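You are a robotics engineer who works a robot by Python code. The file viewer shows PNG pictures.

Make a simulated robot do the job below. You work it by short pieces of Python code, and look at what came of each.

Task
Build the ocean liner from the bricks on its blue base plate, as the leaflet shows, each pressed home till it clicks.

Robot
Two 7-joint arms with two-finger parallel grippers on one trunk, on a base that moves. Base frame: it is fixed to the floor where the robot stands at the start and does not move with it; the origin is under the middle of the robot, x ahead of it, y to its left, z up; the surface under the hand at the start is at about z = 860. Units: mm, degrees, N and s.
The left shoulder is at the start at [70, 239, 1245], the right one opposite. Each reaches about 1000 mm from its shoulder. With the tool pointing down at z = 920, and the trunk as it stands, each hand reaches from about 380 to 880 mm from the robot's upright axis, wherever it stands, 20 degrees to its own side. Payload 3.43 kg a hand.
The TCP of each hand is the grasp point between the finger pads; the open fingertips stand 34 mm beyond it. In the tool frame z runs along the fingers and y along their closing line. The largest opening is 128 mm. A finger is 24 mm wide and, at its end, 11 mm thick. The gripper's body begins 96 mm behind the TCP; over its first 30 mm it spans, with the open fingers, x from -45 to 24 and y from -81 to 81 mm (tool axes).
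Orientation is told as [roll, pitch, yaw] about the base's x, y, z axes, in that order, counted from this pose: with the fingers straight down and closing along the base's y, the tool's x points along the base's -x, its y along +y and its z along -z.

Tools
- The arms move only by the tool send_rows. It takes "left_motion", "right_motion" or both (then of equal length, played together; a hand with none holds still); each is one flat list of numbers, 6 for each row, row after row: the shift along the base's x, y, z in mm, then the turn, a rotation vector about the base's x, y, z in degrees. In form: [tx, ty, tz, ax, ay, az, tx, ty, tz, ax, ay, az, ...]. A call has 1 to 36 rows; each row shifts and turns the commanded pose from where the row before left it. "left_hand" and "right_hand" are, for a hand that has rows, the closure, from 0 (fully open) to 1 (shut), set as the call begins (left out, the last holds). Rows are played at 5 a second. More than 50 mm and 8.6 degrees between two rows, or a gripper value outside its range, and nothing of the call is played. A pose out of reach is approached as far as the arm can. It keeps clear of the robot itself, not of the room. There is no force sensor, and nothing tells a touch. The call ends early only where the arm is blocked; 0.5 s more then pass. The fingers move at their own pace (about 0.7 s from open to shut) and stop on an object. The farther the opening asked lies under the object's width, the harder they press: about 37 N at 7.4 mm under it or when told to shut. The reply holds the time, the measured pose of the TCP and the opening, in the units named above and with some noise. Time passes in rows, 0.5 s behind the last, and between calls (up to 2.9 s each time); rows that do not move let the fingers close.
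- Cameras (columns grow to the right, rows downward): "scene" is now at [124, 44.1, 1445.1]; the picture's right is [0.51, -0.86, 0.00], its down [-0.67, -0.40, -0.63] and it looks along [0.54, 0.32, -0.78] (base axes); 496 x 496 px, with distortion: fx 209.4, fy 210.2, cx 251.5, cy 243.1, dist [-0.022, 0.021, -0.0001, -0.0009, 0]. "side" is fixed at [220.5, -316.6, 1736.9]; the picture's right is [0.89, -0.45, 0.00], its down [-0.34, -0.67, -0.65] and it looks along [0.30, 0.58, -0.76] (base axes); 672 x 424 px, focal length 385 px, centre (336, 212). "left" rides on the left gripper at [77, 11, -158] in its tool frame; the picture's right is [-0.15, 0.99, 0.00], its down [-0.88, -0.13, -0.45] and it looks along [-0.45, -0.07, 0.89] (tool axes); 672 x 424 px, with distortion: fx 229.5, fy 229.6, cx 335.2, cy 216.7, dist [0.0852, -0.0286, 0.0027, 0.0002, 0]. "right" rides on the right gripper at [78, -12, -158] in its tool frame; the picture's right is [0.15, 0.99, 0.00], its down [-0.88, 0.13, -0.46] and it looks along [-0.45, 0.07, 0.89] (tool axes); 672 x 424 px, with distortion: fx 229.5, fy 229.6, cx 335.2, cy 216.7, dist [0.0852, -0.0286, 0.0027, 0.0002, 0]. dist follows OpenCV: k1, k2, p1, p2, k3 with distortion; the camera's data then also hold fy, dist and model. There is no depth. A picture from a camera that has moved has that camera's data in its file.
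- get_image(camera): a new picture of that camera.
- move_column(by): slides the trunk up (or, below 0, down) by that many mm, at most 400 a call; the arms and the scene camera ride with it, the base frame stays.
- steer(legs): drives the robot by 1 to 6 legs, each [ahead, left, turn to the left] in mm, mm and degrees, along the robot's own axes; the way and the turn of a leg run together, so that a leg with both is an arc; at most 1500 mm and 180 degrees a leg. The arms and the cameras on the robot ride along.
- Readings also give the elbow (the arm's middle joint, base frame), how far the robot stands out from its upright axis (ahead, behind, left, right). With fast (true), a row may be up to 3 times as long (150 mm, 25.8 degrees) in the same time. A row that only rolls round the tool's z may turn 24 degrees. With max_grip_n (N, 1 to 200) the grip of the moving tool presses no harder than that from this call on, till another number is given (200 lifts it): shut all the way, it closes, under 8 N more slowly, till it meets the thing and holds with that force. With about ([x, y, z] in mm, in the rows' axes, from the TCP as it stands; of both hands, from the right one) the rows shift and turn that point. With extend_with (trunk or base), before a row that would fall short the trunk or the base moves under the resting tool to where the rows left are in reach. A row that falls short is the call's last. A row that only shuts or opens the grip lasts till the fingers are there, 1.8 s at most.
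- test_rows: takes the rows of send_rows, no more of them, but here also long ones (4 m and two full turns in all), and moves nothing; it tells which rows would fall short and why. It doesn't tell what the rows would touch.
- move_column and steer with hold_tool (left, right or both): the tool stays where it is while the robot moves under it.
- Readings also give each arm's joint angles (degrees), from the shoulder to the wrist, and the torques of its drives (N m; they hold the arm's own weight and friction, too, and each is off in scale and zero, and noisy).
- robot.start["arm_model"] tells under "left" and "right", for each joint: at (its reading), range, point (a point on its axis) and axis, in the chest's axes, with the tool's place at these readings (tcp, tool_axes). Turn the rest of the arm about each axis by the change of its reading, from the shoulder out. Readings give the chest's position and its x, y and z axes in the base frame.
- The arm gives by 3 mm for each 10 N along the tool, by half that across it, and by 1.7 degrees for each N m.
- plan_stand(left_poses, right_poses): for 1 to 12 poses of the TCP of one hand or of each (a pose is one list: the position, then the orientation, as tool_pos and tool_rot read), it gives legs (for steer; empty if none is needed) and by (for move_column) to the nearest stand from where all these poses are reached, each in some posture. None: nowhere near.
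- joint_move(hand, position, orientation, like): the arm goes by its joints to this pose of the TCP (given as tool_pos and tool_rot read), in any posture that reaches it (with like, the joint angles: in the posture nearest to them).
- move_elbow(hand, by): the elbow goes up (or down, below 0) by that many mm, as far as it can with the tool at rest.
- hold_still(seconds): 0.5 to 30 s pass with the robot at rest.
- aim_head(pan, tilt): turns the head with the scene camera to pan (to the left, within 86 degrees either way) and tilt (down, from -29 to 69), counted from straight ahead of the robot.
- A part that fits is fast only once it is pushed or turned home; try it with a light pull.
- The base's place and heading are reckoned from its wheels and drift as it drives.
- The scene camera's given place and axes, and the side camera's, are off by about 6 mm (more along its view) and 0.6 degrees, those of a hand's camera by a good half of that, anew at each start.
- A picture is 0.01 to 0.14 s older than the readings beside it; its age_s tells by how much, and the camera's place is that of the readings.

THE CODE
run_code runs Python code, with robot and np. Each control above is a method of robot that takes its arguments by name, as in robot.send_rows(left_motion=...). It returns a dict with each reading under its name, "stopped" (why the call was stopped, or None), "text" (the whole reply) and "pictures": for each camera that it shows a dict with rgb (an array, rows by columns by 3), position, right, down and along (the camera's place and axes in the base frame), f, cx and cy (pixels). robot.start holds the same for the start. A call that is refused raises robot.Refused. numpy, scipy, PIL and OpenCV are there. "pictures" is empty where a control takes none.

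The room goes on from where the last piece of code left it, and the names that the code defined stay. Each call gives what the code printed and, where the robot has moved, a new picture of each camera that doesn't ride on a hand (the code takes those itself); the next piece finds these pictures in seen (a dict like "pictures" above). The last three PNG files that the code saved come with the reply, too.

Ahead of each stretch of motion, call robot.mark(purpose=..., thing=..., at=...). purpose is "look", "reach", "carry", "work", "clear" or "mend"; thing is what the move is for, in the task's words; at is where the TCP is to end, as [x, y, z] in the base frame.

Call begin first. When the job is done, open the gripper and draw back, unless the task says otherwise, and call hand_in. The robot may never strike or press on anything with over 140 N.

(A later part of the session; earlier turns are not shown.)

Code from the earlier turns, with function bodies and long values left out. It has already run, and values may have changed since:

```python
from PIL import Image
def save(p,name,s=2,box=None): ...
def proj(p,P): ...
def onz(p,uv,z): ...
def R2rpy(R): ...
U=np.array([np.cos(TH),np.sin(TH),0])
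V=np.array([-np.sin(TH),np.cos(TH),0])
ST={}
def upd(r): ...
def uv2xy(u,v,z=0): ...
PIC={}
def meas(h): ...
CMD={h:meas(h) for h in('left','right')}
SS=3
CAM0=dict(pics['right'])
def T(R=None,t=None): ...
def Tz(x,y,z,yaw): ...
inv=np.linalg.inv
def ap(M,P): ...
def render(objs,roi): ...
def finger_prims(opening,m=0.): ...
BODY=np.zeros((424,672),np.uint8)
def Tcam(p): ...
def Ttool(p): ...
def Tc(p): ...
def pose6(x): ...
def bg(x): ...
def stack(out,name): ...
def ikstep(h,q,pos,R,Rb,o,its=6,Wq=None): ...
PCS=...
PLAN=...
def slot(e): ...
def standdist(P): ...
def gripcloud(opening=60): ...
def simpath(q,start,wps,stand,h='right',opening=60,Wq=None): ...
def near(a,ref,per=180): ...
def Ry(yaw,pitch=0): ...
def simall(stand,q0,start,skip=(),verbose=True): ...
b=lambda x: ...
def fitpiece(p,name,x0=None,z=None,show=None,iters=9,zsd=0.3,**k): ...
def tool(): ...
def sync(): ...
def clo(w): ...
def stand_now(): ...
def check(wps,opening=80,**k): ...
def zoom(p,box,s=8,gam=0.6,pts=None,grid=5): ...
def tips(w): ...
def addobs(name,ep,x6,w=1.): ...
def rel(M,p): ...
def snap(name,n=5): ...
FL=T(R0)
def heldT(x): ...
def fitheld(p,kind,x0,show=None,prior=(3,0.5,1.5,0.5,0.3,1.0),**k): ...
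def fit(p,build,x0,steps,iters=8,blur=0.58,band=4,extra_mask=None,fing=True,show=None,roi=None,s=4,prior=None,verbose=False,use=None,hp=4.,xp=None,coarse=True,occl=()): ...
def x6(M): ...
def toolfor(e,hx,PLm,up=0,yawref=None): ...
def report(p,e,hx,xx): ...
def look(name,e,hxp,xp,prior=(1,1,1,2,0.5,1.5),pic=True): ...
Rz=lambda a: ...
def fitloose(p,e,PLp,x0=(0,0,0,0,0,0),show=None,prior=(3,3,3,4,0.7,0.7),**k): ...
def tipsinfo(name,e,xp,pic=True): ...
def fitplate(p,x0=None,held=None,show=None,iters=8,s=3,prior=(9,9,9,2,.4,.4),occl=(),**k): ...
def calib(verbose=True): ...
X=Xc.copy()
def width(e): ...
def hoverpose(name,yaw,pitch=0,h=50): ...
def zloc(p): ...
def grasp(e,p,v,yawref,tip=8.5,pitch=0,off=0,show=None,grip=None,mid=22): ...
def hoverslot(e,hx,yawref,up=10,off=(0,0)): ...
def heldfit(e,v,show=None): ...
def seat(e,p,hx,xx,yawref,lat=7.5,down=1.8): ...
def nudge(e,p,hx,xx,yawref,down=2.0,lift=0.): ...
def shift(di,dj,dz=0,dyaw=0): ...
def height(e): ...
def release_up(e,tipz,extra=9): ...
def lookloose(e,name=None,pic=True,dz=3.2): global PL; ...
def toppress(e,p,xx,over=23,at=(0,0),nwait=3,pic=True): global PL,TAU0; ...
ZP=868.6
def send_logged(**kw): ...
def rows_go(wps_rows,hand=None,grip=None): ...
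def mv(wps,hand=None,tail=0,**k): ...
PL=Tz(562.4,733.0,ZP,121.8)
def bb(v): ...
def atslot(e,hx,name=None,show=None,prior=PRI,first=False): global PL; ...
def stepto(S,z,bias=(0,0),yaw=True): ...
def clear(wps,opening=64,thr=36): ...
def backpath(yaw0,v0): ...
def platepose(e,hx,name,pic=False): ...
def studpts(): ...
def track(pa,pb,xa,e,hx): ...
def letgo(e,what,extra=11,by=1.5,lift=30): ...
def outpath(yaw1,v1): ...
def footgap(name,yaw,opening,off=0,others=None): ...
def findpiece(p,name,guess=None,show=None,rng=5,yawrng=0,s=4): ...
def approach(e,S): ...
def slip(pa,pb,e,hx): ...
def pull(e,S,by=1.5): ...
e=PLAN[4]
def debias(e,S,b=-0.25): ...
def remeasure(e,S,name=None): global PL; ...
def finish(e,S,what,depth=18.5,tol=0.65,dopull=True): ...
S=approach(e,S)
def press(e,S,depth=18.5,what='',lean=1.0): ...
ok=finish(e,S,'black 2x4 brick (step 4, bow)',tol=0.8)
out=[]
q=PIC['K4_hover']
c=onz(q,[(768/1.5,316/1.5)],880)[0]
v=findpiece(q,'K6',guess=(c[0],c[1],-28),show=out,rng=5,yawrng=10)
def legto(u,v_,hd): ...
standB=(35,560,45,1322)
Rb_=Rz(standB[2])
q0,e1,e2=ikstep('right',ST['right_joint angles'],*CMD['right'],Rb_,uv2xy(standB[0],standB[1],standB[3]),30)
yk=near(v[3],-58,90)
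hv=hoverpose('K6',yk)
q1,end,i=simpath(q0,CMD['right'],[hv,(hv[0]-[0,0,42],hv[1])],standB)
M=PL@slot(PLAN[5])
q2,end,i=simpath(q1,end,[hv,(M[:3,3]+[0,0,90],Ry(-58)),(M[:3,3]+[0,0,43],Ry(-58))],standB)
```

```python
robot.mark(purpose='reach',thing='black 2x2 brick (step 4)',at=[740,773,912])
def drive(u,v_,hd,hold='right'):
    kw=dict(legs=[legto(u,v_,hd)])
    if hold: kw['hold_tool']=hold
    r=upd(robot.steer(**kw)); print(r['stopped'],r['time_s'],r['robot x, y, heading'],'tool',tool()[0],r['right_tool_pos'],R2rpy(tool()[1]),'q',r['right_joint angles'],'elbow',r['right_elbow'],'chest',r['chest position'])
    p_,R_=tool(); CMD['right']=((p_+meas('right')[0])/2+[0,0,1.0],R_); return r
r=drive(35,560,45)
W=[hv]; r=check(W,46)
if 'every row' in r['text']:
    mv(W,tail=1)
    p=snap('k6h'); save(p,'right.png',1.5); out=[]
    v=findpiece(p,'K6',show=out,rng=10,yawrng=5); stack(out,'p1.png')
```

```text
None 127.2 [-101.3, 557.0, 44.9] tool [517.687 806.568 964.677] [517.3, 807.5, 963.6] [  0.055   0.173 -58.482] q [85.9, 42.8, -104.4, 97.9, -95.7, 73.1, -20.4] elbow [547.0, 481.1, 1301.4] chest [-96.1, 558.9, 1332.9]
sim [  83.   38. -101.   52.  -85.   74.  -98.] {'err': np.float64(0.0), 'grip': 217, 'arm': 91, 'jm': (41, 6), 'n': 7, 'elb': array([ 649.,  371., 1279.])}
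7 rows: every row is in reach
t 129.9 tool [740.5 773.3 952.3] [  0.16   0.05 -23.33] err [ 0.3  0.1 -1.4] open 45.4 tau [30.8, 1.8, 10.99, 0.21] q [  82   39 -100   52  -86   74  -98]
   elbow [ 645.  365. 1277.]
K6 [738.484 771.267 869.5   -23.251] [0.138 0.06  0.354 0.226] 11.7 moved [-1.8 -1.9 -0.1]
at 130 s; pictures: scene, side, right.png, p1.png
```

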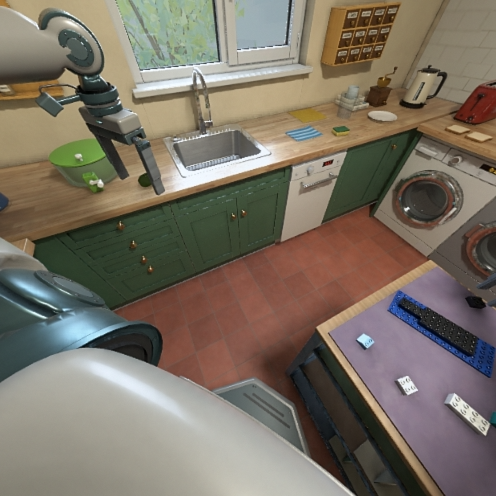

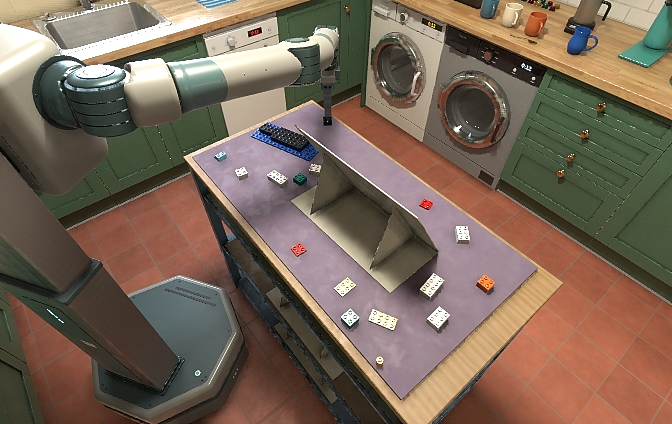

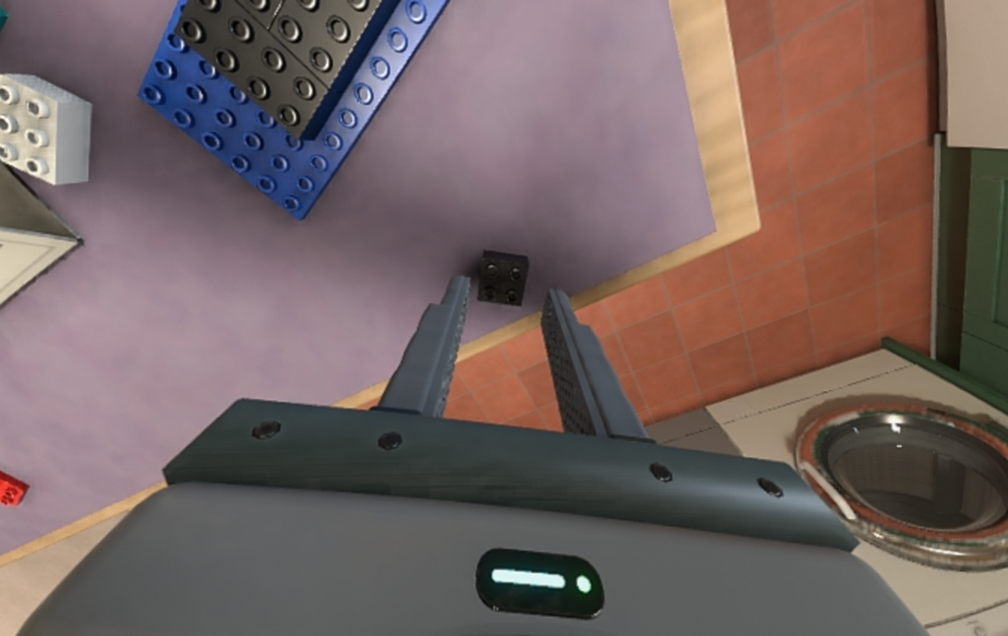

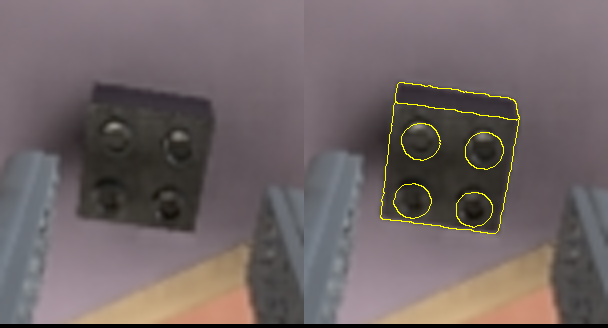

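```python
def findplate(p,show=None,rng=6,**k):
    """coarse search on the plate's blue, then the fit"""
    I=p['f32']; blue=(I[...,2]-I[...,0])/(I.sum(2)/3+20); Ci=inv(Tc(p)); x0=x6(PL)
    f=render([(finger_prims(p['opening'],1),inv(X),1)],(0,0,672,424))[1::SS,1::SS]>0; free=~f&(BODY==0)
    gi,gj=np.meshgrid(np.arange(-140,140.1,2),np.arange(-60,60.1,2)); inside=((np.abs(gi)<128)&(np.abs(gj)<48)).ravel(); ring=((np.abs(gi)>116)|(np.abs(gj)>38)).ravel()
    Pg=np.c_[gi.ravel(),gj.ravel(),np.full(gi.size,6.4)][ring]; ins=inside[ring]; best=[]
    for dx in np.arange(-rng,rng+.1,1.5):
        for dy in np.arange(-rng,rng+.1,1.5):
            uv=proj(CAM0,ap(Ci@Tz(x0[0]+dx,x0[1]+dy,x0[2],x0[3]),Pg)); ok=np.isfinite(uv).all(1)&(uv>=0).all(1)&(uv<[671,423]).all(1)
            iu=np.round(uv[ok]).astype(int); fr=free[iu[:,1],iu[:,0]]; b=np.clip(blue[iu[fr,1],iu[fr,0]],0,0.4); s_=ins[ok][fr]
            best.append((b[s_].mean()-b[~s_].mean(),dx,dy))
    _,dx,dy=max(best); print('coarse',dx,dy)
    return fitplate(p,np.r_[x0[0]+dx,x0[1]+dy,x0[2],x0[3],0,0],show=show,iters=11,s=2,prior=(9,9,9,2,.1,.1),**k)
out=[]; xx=findplate(p,show=out); print('was',x6(PL)); PL=Tz(xx[0],xx[1],ZP,xx[3])
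e=PLAN[5]
hx=grasp(e,p,v,-23,tip=9,off=1,show=out); stack(out,'p2.png')
```

```text
coarse 3.0 1.5
plate [561.751 737.638 866.071 121.36    0.24    0.159] 32.4
was [561.615 735.964 868.6   121.238   0.      0.   ]
t 131.2 tool [739.7 771.5 911.9] [  0.12   0.11 -23.15] err [ 0.5  0.7 -2.1] open 45.4 tau [30.04, 1.29, 10.63, -0.74] q [  79   38  -99   50  -86   72 -100]
t 131.7 tool [738.9 773.5 911.2] [  0.06   0.07 -23.14] err [-0.2  2.7 -2.7] open 30.3 tau [29.13, 0.83, 10.13, -0.17] q [  79   38  -99   50  -86   72 -100]
held [  0.248  -0.294 -43.645  -0.245  -0.061  -0.073] [0.124 0.068 0.264 0.2   0.02  0.02 ] 8.7
expected [  0.526  -0.1   -42.272  -0.112  -0.061  -0.07 ]
at 132 s; pictures: scene, side, p2.png
```

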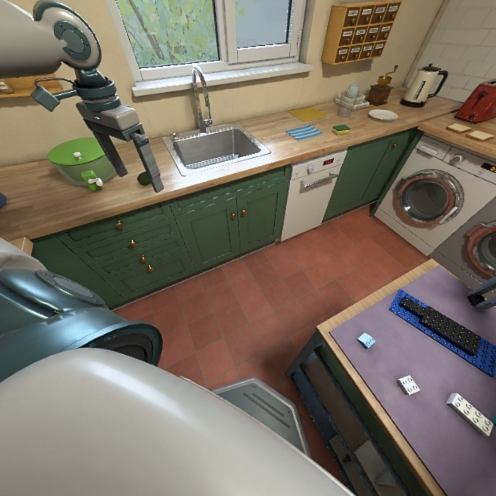

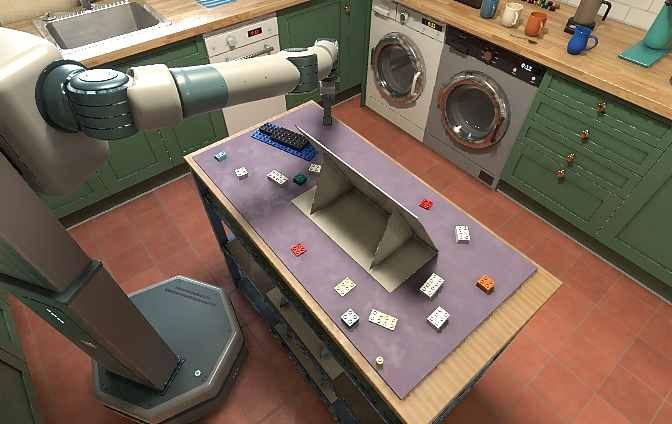

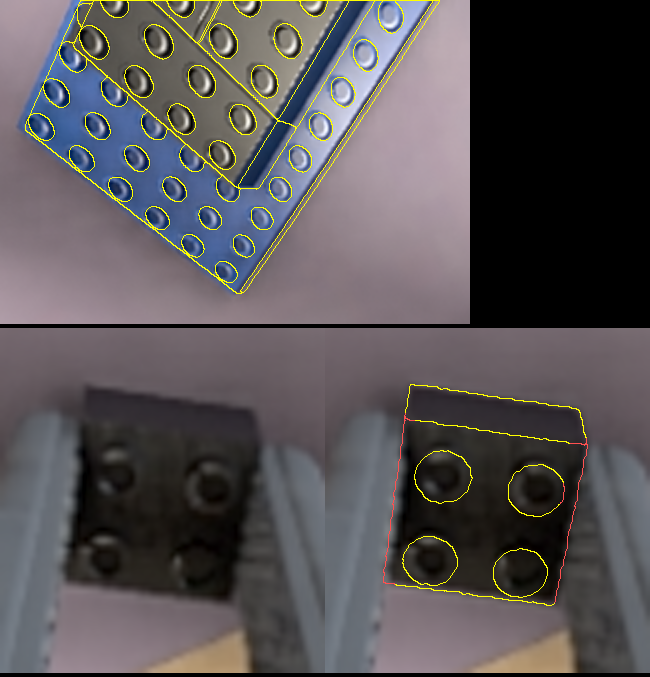

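```python
def along_ray(hx,z):
    """the same picture of the piece, at another depth"""
    h=np.array(hx,float); cam=(inv(FL)@X)[:3,3]; h[:3]=cam+(h[:3]-cam)*(z-cam[2])/(h[2]-cam[2]); return h
hx=along_ray(hx,-43.0); hx[1]=0
hv=hoverslot(e,hx,-58,up=14,off=(-4,-1.5))
robot.mark(purpose='carry',thing='black 2x2 brick (step 4, stern)',at=list(np.round(hv[0]-[0,0,11])))
c=CMD['right']
W=[(c[0]+[0,0,30],c[1]),(c[0]*0.5+hv[0]*0.5+[8,-10,42],Ry(-42)),(hv[0]+[6,-3,32],hv[1]),hv]
clear(W,32); r=check(W,opening=32)
if 'every row' in r['text']:
    mv(W,tail=1,step=35)
    S=atslot(e,hx,first=True)
```

```text
tight: []
sim [  83.   61. -104.   97.  -96.   70.  -39.] {'err': np.float64(0.0), 'grip': 83, 'arm': 65, 'jm': (41, 6), 'n': 7, 'elb': array([ 608.,  207., 1285.])}
7 rows: every row is in reach
t 134.0 tool [615.4 654.9 931. ] [  0.27   0.13 -58.3 ] err [-0.2  1.4 -1.7] open 30.3 tau [22.27, 0.63, 14.95, 0.62] q [  83   61 -104   97  -97   70  -39]
   elbow [ 606.  208. 1286.]
held [ -0.219   0.079 -43.019  -0.031  -0.061  -0.073] [0.086 0.114 0.147 0.257 0.02  0.02 ] 12.3
plate [562.375 736.132 868.56  121.474  -0.103  -0.036] 29.9
piece against its seat: dx,dy,dz,yaw,roll,pitch [-0.75 -3.03 13.07  0.09  0.11  0.02]
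   along i, j, up: [-0.75 -3.03 13.07] yaw 0.09 tool height 56.07
at 134 s; pictures: scene, side, p1.png
```

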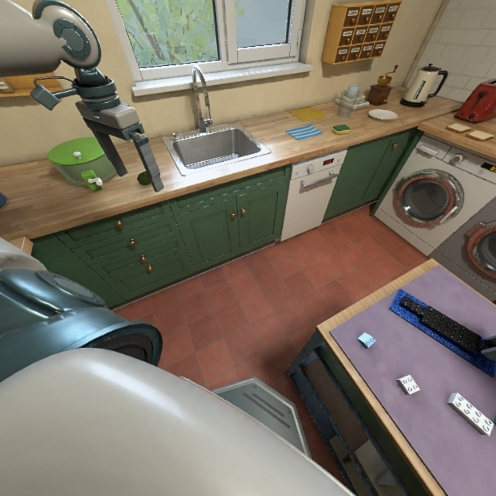

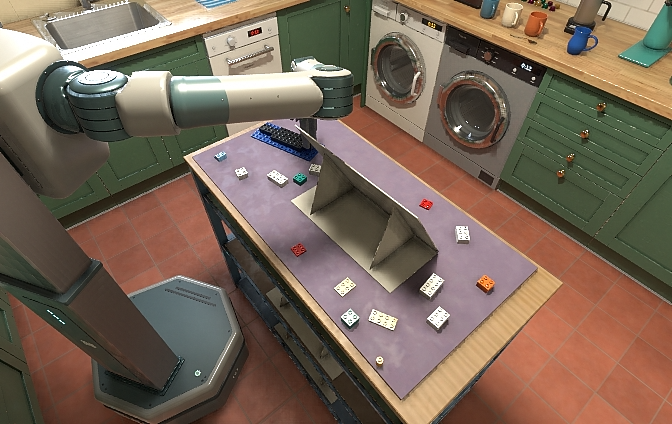

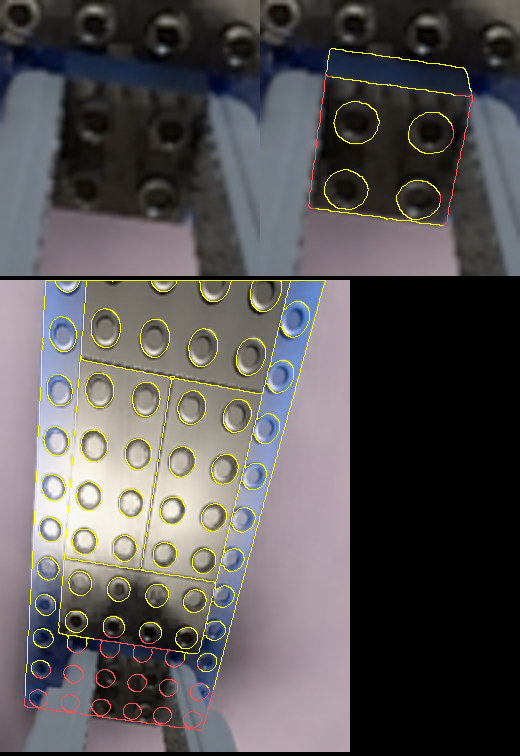

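```python
S=debias(e,S); S=approach(e,S)
ok=finish(e,S,'black 2x2 brick (step 4, stern)',depth=14,tol=0.8); print(ok)
```

```text
t 134.9 tool [614.5 655.1 925.7] [  0.33   0.12 -58.32] err [ 1.2  2.6 -0.5] open 30.3 tau [21.25, 0.59, 13.11, 1.53] q [  82   61 -104   97  -97   69  -39]
plate [563.294 737.881 869.44  121.434  -0.154  -0.052] 31.7
   along i, j, up: [-0.87 -0.8   6.95] yaw 0.11 tool height 49.96
t 135.6 tool [610.9 654.3 922.3] [  0.36   0.03 -58.35] err [-1.2  1.5  1.1] open 30.3 tau [20.02, -0.62, 11.39, 1.03] q [  82   61 -104   97  -97   69  -39]
plate [561.045 736.856 871.33  121.36   -0.278  -0.365] 35.0
   along i, j, up: [-0.04  0.02  2.21] yaw 0.15 tool height 45.22
t 136.5 tool [612.2 654.5 919.8] [  0.32   0.08 -58.4 ] err [ 0.1  1.6 12.5] open 30.3 tau [8.81, -2.94, 1.9, 0.4] q [  81   60 -104   96  -97   69  -39]
   track n 43 move [-0.    0.04 -3.08  0.05 -0.12 -0.02] rms px 0.11
   piece moved in the picture by [-0.01  0.04] px (1 mm of slip is 0.45 px down)
>>> dropped 3.08 now [-0.04  0.06 -0.86] force about 21
False
at 137 s; pictures: scene, side, p1.png
```

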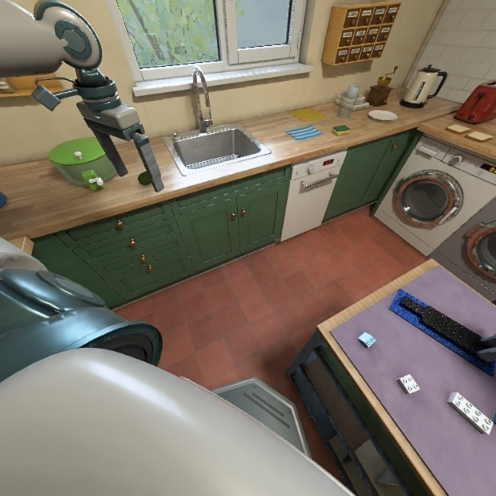

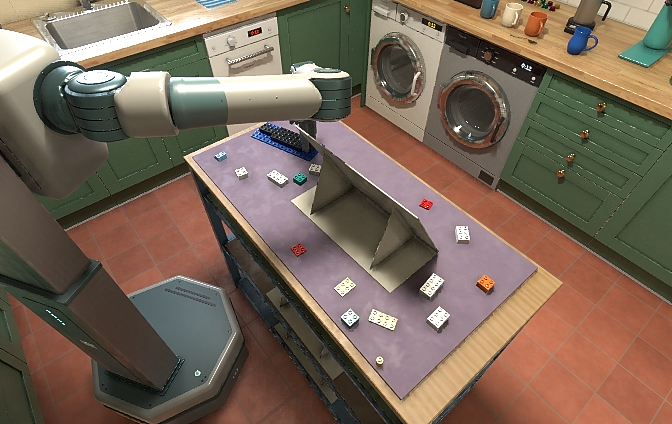

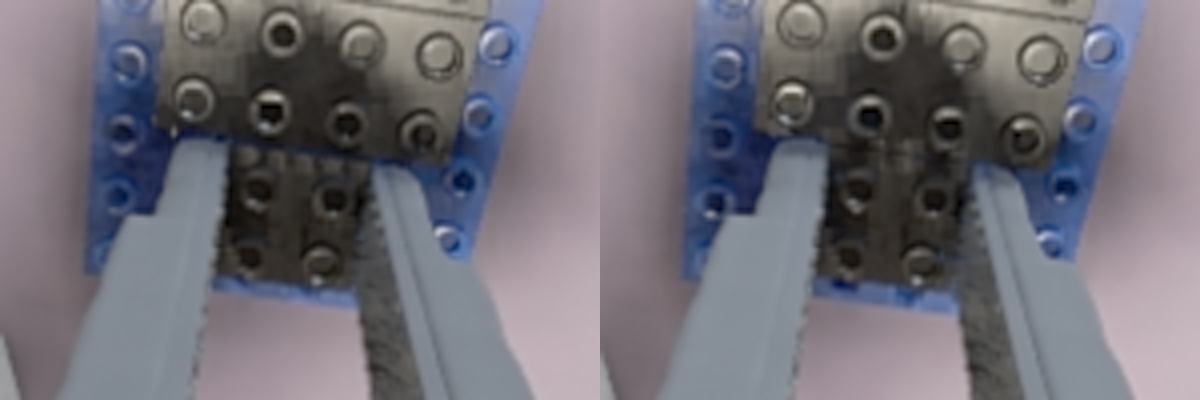

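```python
rows_go([shift(0,0,-5)])
p=snap('K6_press2'); m=track(S['p'],p,S['xx'],e,S['hx']); slip(S['p'],p,e,S['hx']); print('further',-m[2]-S['drop'])
xx=fitplate(p,np.r_[562.3,737,868.8,121.4,0,0],held=(PCS['K6'][0],S['hx']),iters=14,prior=(9,9,9,2,.08,.08)); PL=Tz(xx[0],xx[1],ZP,xx[3])
print((inv(pose6(xx))@Ttool(p)@heldT(S['hx']))[:3,3]-slot(e)[:3,3])
if -m[2]-S['drop']<0.15:
    S['pp']=p; S['drop']=-m[2]; pull(e,S,by=1.0)
```

```text
t 137.1 tool [612.3 654.6 919.7] [  0.33   0.07 -58.4 ] err [ 0.2  1.7 17.4] open 30.3 tau [5.02, -4.08, -0.41, -0.05] q [  81   60 -104   96  -97   69  -39]
   track n 43 move [ 0.    0.02 -3.11  0.04 -0.12 -0.01] rms px 0.1
   piece moved in the picture by [0.01 0.02] px (1 mm of slip is 0.45 px down)
further 0.033611058987753406
plate [562.33  736.784 870.182 121.445  -0.06    0.015] 31.2
[0.252 0.001 0.059]
t 138.2 tool [612.  654.2 919.8] [  0.27  -0.15 -58.34] err [-0.1  1.4 -1.7] open 30.3 tau [23.85, 0.81, 13.09, 2.35] q [  81   61 -104   97  -98   69  -38]
   track n 43 move [ 0.01  0.04 -3.09  0.11 -0.2  -0.01] rms px 0.1
   piece moved in the picture by [-0.01 -0.01] px (1 mm of slip is 0.45 px down)
>>> pull: hand rose by 0.1 and against the plate by 0.02
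at 138 s; pictures: scene, side
```

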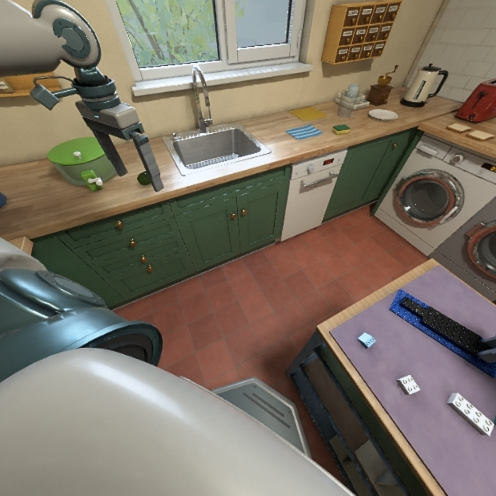

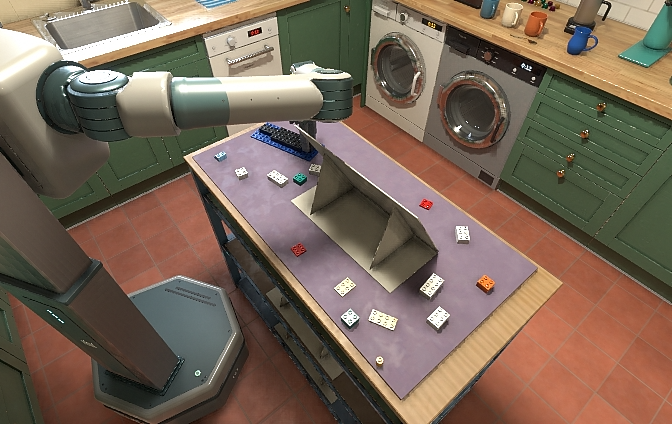

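```python
rows_go([shift(0,0,1.6)])
p=snap('K6_pull2'); m=track(S['p'],p,S['xx'],e,S['hx']); print('hand rose',Ttool(p)[2,3]-Ttool(S['pp'])[2,3],'against the plate',m[2]+S['drop'])
if abs(m[2]+S['drop'])<0.3:
    letgo(e,'black 2x2 brick (step 4, stern)',extra=14,by=1.5,lift=48)
    robot.mark(purpose='reach',thing='tan 2x3 plate (step 5)',at=[470,123,905])
    r=drive(31,461,21.2)
    p=snap('back1'); out=[]; xx=findplate(p,show=out); print('was',x6(PL)); stack(out,'p1.png')
```

```text
t 138.7 tool [612.6 653.2 921.8] [  0.24  -0.13 -58.34] err [ 0.5  0.3 -1.3] open 30.3 tau [23.01, 2.78, 14.54, 0.21] q [  81   61 -104   98  -98   70  -38]
   track n 43 move [ 0.03  0.07 -2.91  0.18 -0.47 -0.05] rms px 0.1
hand rose 2.151949987613307 against the plate 0.2007487572058304
t 139.2 tool [612.3 654.2 918.6] [  0.2    0.3  -58.33] err [ 0.2  1.3 -2. ] open 30.3 tau [21.45, 2.93, 14.86, 0.59] q [  81   61 -104   97  -98   69  -39]
t 140.6 tool [611.2 652.1 967.6] [  0.28   0.17 -58.37] err [-0.9 -0.8 -1.1] open 45.6 tau [21.45, 0.17, 15.07, 1.54] q [  84   63 -101  100  -96   74  -39]
None 144.8 [-72.2, 448.5, 21.0] tool [614.809 651.055 968.463] [613.9, 652.9, 968.4] [  0.138   0.344 -58.409] q [82.7, 14.3, -97.2, 67.8, -93.2, 78.5, -46.3] elbow [495.2, 337.0, 1272.5] chest [-69.3, 456.8, 1330.2]
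coarse 1.5 -1.5
plate [562.321 735.87  869.25  121.648  -0.078  -0.039] 29.6
was [562.33  736.784 868.6   121.445   0.      0.   ]
at 145 s; pictures: scene, side, p1.png
```

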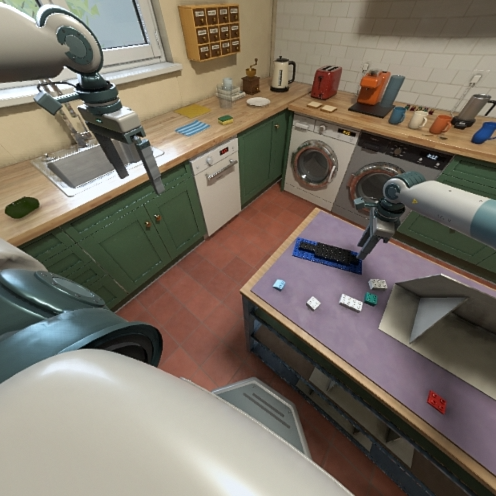

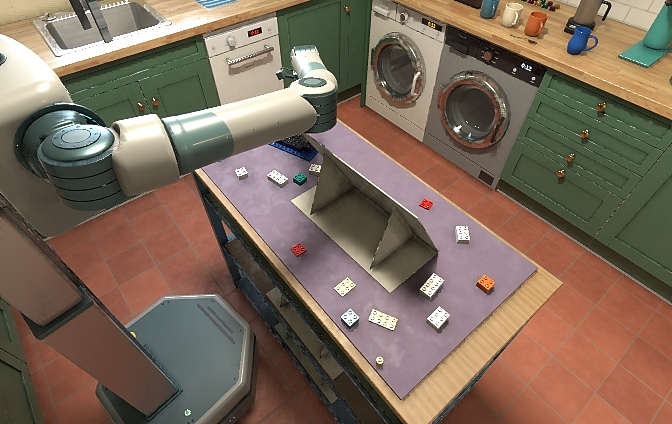

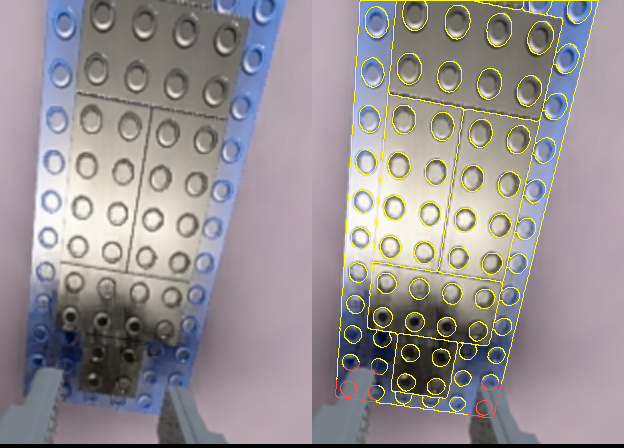

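```python
PL=Tz(xx[0],xx[1],ZP,xx[3])
hv=hoverpose('T3',15.3,h=45)
W=[(CMD['right'][0]+uv2xy(-60,0,6),Ry(-56)),(uv2xy(520,480,972),Ry(-48)),(uv2xy(470,360,962),Ry(-32)),(uv2xy(468,150,958),Ry(-4)),hv]
clear(W,46); r=check(W,46)
if 'every row' in r['text']:
    mv(W,tail=1)
    p=snap('t3h'); save(p,'right.png',1.5); out=[]
    v=findpiece(p,'T3',show=out,rng=5,yawrng=0); findpiece(p,'Gb',show=out,rng=5); stack(out,'p1.png'); footgap('T3',v[3],46,off=4)
```

```text
tight: []
sim [  93.   87. -119.  122. -104.   69. -137.] {'err': np.float64(0.0), 'grip': 57, 'arm': 56, 'jm': (8, 4), 'n': 17, 'elb': array([ 243., -188., 1314.])}
17 rows: every row is in reach
t 148.9 tool [473.6 122.  946.4] [ 0.34  0.14 15.34] err [ 3.4 -0.9 -2.3] open 45.6 tau [11.1, 0.93, 10.54, 1.98] q [  88   87 -114  121 -104   68 -138]
   elbow [ 242. -189. 1318.]
T3 [471.677 120.784 869.2    15.282] [0.099 0.052 0.288 0.119] 20.6 moved [ 1.4 -2.1 -0.1]
Gb [440.585  36.372 869.267  15.47 ] [0.082 0.09  0.365 0.183] 11.1 moved [ 1.9 -2.  -0.3]
finger gaps {}
at 149 s; pictures: scene, side, right.png, p1.png
```

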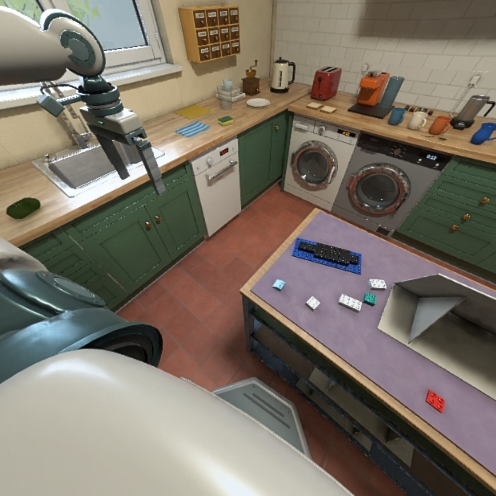

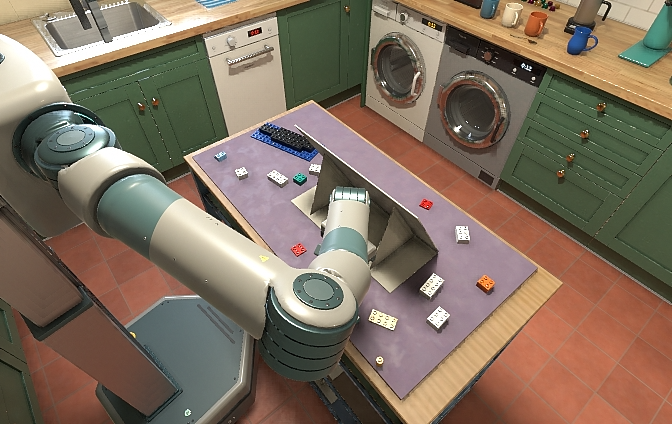

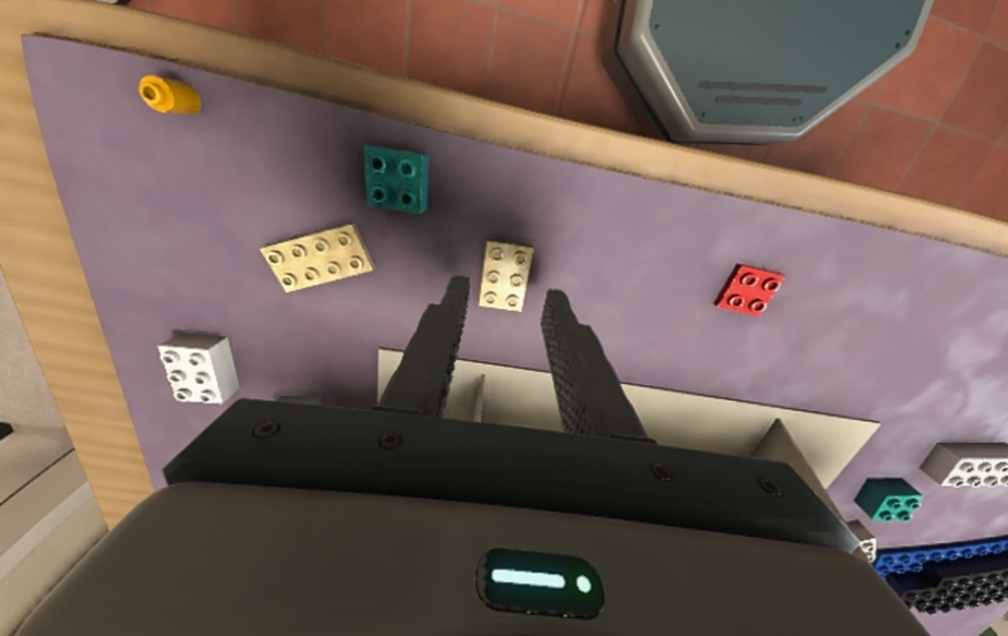

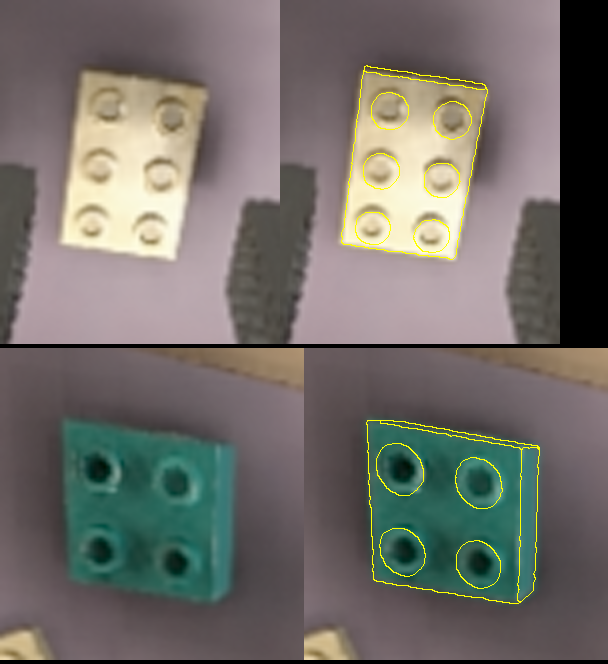

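```python
ZT=869.25
def grasp_thin(e,p,v,yawref,tip=1.3,off=0,show=None):
    name=e[0]; kind=PCS[name][0]
    yaw=near(v[3],yawref,90 if kind[1]==kind[2] else 180); R=Ry(yaw); xh=Rz(yaw)[:,0]
    w=rel(T(R,np.array([v[0],v[1],zloc(p)+7+34])+off*xh),p); d=CMD['right'][0][2]-w[0][2]
    rows_go([(w[0]+[0,0,d*0.7],w[1]),(w[0]+[0,0,d*0.28],w[1]),(w[0]+[0,0,d*0.05],w[1]),w],hand=clo(41))
    q=snap(name+'_pre'); v2=fitpiece(q,name,z=zloc(q),zsd=0.4,coarse=False)
    z=(v2[2]+zloc(q))/2; Mt=Ttool(q); d=np.array([v2[0],v2[1],z+tip+34])+off*xh-Mt[:3,3]; print('last step',np.round(d,2))
    d[:2]=np.where(np.abs(d[:2])>0.8,d[:2],0); c=CMD['right']
    rows_go([(c[0]+d*0.6,c[1]),(c[0]+d,c[1])])
    rows_go([CMD['right']],hand=1.0)
    return heldfit(e,v2,show)
e=PLAN[6]; out=[]
hx=grasp_thin(e,p,v,15,off=4.5,show=out); stack(out,'p2.png')
```

```text
t 150.1 tool [473.2 121.2 910.8] [-0.17 -0.06 15.38] err [ 0.5 -1.7 -1.5] open 41.2 tau [10.01, 0.27, 11.4, 1.38] q [  85   85 -116  119 -107   64 -136]
T3 [470.063 119.937 868.951  15.448] [0.123 0.062 0.281 0.142] 23.3
last step [ 1.2  -0.03 -6.44]
t 150.8 tool [474.  120.5 904.3] [-0.01 -0.09 15.3 ] err [ 0.2 -2.3 -1.6] open 41.2 tau [10.06, 1.03, 12.55, 1.57] q [  84   85 -116  119 -107   63 -136]
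t 151.5 tool [473.6 119.9 905.1] [-0.05  0.05 15.43] err [-0.3 -3.  -0.8] open 30.6 tau [13.16, 2.14, 11.73, 3.17] q [  84   85 -116  118 -107   63 -136]
held [ -3.241  -0.066 -35.125   0.187   0.048  -0.05 ] [0.132 0.05  0.294 0.145 0.02  0.02 ] 25.8
expected [ -3.36   -0.1   -35.91    0.023   0.048  -0.049]
at 152 s; pictures: scene, side, p2.png
```

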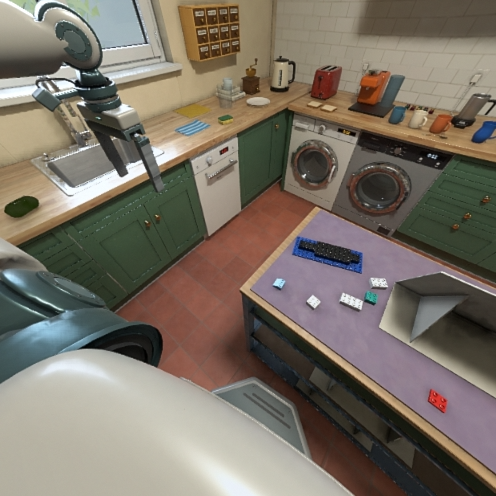

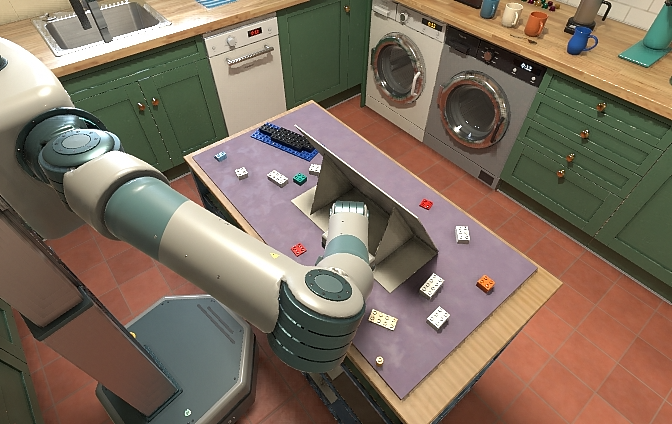

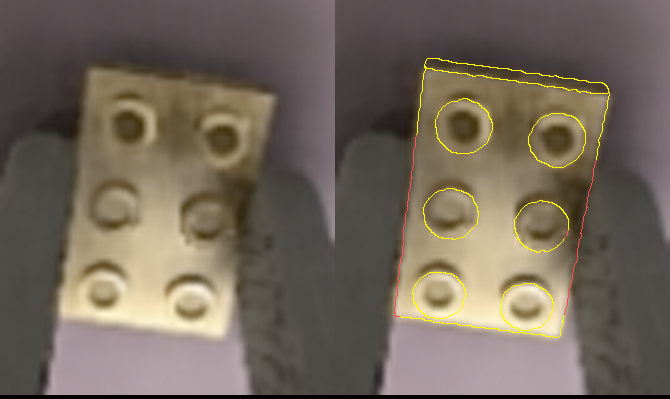

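```python
hx=along_ray(hx,-35.5); hx[1]=0
def carry(e,hx,W0,what,yaw=-58,off=(0,0),up=13,lead=(-50,-10),rise=38,top=30):
    hv=hoverslot(e,hx,yaw,up=up,off=off)
    robot.mark(purpose='carry',thing=what,at=list(np.round(hv[0]-[0,0,up-3])))
    c=CMD['right']
    W=[(c[0]+[0,0,rise],c[1])]+W0+[(hv[0]+uv2xy(lead[0],lead[1],top+10),hv[1]),(hv[0]+[0,0,top],hv[1]),hv]
    clear(W,width(e)); r=check(W,opening=width(e))
    if 'every row' not in r['text']: raise RuntimeError('reach')
    mv(W,tail=1)
    return atslot(e,hx,first=True)
S=carry(e,hx,[(uv2xy(468,150,958),Ry(-4)),(uv2xy(470,360,966),Ry(-32)),(uv2xy(520,480,976),Ry(-48))],'tan 2x3 plate (step 5)',off=(-2,2),top=24)
```

```text
tight: []
sim [ 81.  12. -97.  65. -95.  79. -47.] {'err': np.float64(0.0), 'grip': 56, 'arm': 42, 'jm': (8, 4), 'n': 19, 'elb': array([ 560.,  221., 1249.])}
19 rows: every row is in reach
t 155.9 tool [610.6 655.4 942.8] [  0.05   0.07 -58.42] err [ 0.6 -0.7 -0.6] open 30.6 tau [29.92, -2.43, 12.54, 1.04] q [ 80  13 -96  67 -96  78 -46]
   elbow [ 557.  216. 1251.]
held [ -3.085  -0.024 -35.435   0.03    0.048  -0.05 ] [0.059 0.059 0.143 0.168 0.02  0.02 ] 23.4
plate [562.52  735.842 868.712 121.777  -0.064  -0.027] 30.9
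piece against its seat: dx,dy,dz,yaw,roll,pitch [-2.56  1.45 13.08 -0.09  0.03 -0.  ]
   along i, j, up: [-2.56  1.45 13.08] yaw -0.09 tool height 48.55
at 156 s; pictures: scene, side, p1.png
```

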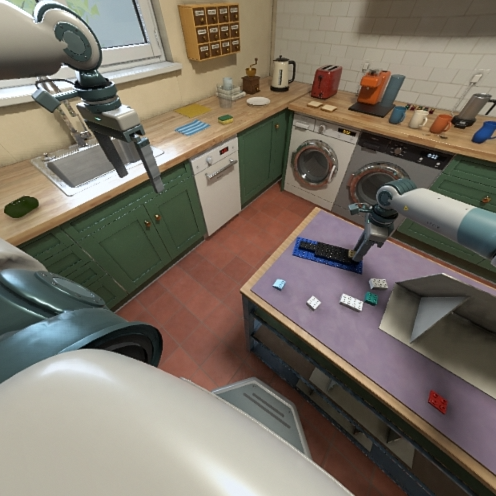

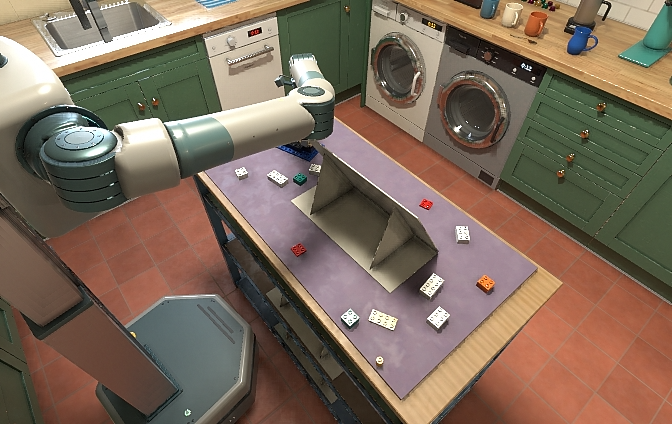

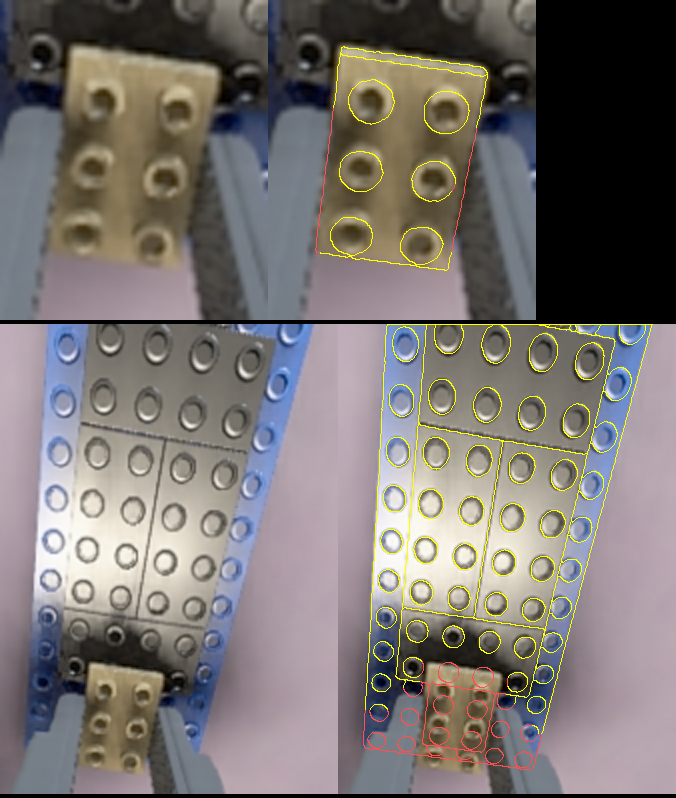

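```python
def remeasure(e,S,name=None):
    global PL
    p=snap(name or e[0]+'_low'); kind=PCS[e[0]][0]; out=[]
    Tprev=inv(pose6(S['xx']))@Ttool(S['p']); dc=pose6(S['xx'])[:3,:3].T@(p['cmd'][0]-S['p']['cmd'][0])
    xa=x6(Ttool(p)@inv(T(None,dc)@Tprev)); xb=np.r_[S['xx'][:4],0,0]
    x0=np.r_[(xa[:4]+xb[:4])/2,0,-0.05]
    xx=fitplate(p,x0,held=(kind,S['hx']),iters=7,prior=(9,9,9,2,.08,.08))
    xx=fitplate(p,xx,held=(kind,S['hx']),show=out,iters=6,s=2,prior=(9,9,9,2,.08,.08),coarse=False); PL=Tz(xx[0],xx[1],ZP,xx[3]); stack(out,'p1.png')
    D=inv(pose6(xx))@Ttool(p)@heldT(S['hx']); d=D[:3,3]-slot(e)[:3,3]; yaw=(x6(D)[3]+45)%90-45
    if kind[0]=='round': yaw=0
    tz=(inv(pose6(xx)@slot(e))@Ttool(p))[2,3]
    print('   along i, j, up:',np.round(d,2),'yaw',round(yaw,2),'tool height',round(tz,2))
    return dict(S,p=p,xx=xx,d=d,yaw=yaw,tz=tz)
def finish(e,S,what,depth=18.5,tol=0.8,dopull=True,by=1.8):
    if np.abs(S['d'][:2]).max()>tol or abs(S['yaw'])>1.0 or S['d'][2]>4.6: print('not centred: no press'); return False
    dr=press(e,S,depth=depth,what=what)
    if dr>2.9 and S['d'][2]-dr<0.6 and abs(S['sl'][1])<0.3: return abs(pull(e,S,by))<0.3 if dopull else True
    return False
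S=debias(e,S,0); S=approach(e,S)
ok=finish(e,S,'tan 2x3 plate (step 5)',depth=17); print(ok)
```

```text
t 157.6 tool [610.3 655.2 937.2] [  0.03   0.13 -58.53] err [ 0.5 -3.3  0.3] open 30.6 tau [31.05, -2.19, 11.66, 0.97] q [ 80  13 -96  66 -96  78 -46]
plate [562.609 734.637 870.167 121.605  -0.047  -0.088] 31.3
plate [562.616 734.63  870.205 121.604  -0.051  -0.075] 31.3
   along i, j, up: [-1.47  0.92  6.08] yaw -0.03 tool height 41.55
t 158.3 tool [610.6 658.8 935.3] [  0.05   0.1  -58.39] err [ 0.7 -1.4  2.4] open 30.6 tau [29.15, -2.91, 11.31, 0.67] q [ 79  13 -96  65 -96  78 -47]
plate [562.598 736.354 870.09  121.784  -0.061  -0.057] 31.0
plate [562.599 736.347 870.118 121.774  -0.052  -0.038] 31.0
   along i, j, up: [-0.04 -0.05  4.15] yaw -0.05 tool height 39.62
t 159.3 tool [610.  658.4 930.5] [  0.19  -0.08 -58.31] err [ 0.2 -1.8 14.6] open 30.6 tau [13.36, -2.78, 1.91, 0.13] q [ 79  12 -96  64 -96  78 -48]
   track n 46 move [ 0.11 -0.03 -3.51 -0.07  0.03  0.12] rms px 0.17
   piece moved in the picture by [0.02 0.04] px (1 mm of slip is 0.45 px down)
>>> dropped 3.51 now [ 0.07 -0.08  0.64] force about 28
False
at 159 s; pictures: scene, side, p1.png
```

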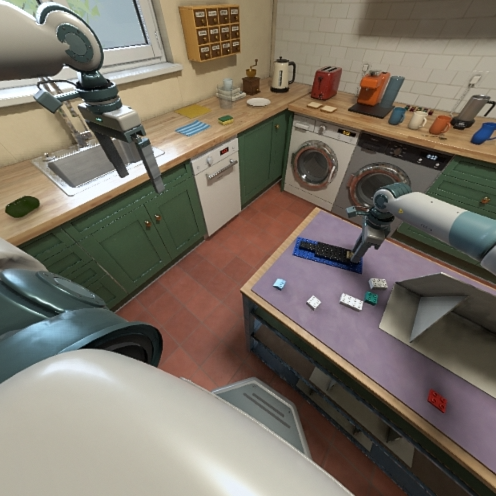

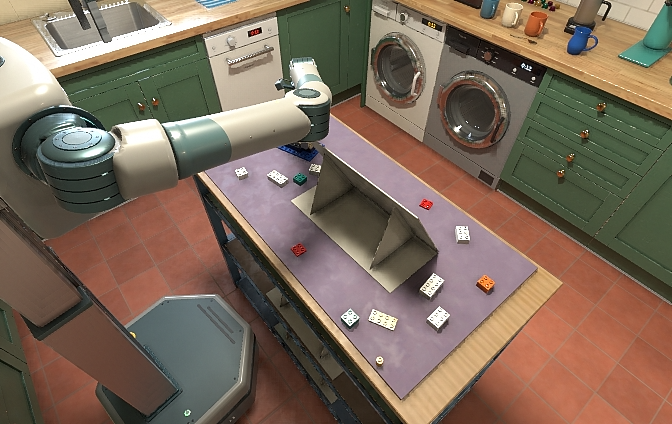

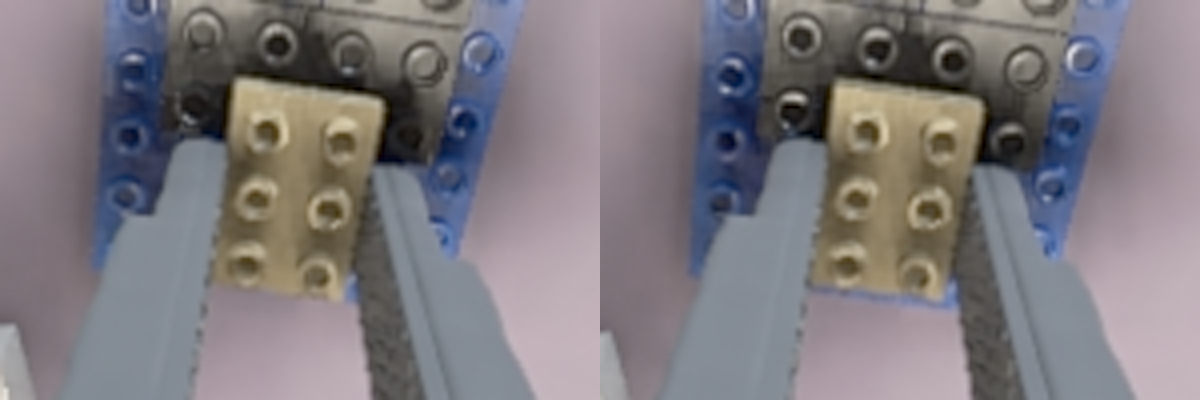

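```python
ok=abs(pull(e,S,1.8))<0.35
if ok:
    letgo(e,'tan 2x3 plate (step 5)',extra=13,by=1.8,lift=34)
    robot.mark(purpose='reach',thing='tan 2x4 plate (step 5)',at=[511,1,905])
    PCS['T4']=(PCS['T4'][0],511.5,0.5,-51.2)
    hv=hoverpose('T4',-51.2,h=45)
    W=[(CMD['right'][0]+uv2xy(-60,0,6),Ry(-58)),(uv2xy(520,480,972),Ry(-57)),(uv2xy(470,360,962),Ry(-56)),(uv2xy(466,110,958),Ry(-54)),(uv2xy(470,-40,955),Ry(-52)),hv]
    clear(W,46); r=check(W,46)
    if 'every row' in r['text']:
        mv(W,tail=1)
        p=snap('t4h'); save(p,'right.png',1.5); out=[]
        v=findpiece(p,'T4',show=out,rng=5,yawrng=0); stack(out,'p1.png'); footgap('T4',v[3],44)
```

```text
t 160.3 tool [609.7 656.6 934. ] [  0.02  -0.24 -58.48] err [-0.1 -3.5  0.2] open 30.6 tau [33.02, -2.47, 13.76, 0.79] q [ 79  12 -96  65 -96  78 -47]
   track n 46 move [ 0.12 -0.04 -3.48 -0.06  0.03  0.13] rms px 0.17
   piece moved in the picture by [-0.01 -0.  ] px (1 mm of slip is 0.45 px down)
>>> pull: hand rose by 3.6 and against the plate by 0.03
t 160.9 tool [610.9 657.9 930.5] [  0.13  -0.04 -58.51] err [ 1.1 -2.3 -0.6] open 30.6 tau [32.47, -2.63, 13.02, 0.91] q [ 79  12 -96  65 -96  78 -47]
t 162.3 tool [609.5 656.6 965.5] [  0.04  -0.13 -58.44] err [-0.3 -3.6  0.4] open 44.6 tau [32.38, -1.5, 12.65, 0.26] q [ 82  13 -95  67 -95  80 -46]
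tight: []
sim [  84.   94. -107.  106.  -96.   68.  -95.] {'err': np.float64(0.0), 'grip': 50, 'arm': 50, 'jm': (7, 4), 'n': 20, 'elb': array([ 194., -197., 1313.])}
20 rows: every row is in reach
t 167.6 tool [513.5  -3.6 946.4] [  0.24  -0.07 -51.24] err [ 2.  -4.1 -1.8] open 44.6 tau [8.05, 4.36, 12.65, 1.61] q [  79   94 -102  105  -96   67  -96]
   elbow [ 192. -198. 1315.]
T4 [511.028   1.198 869.703 -51.172] [0.072 0.07  0.292 0.104] 20.5 moved [-0.5  0.7  0. ]
finger gaps {}
at 168 s; pictures: scene, side, right.png, p1.png
```

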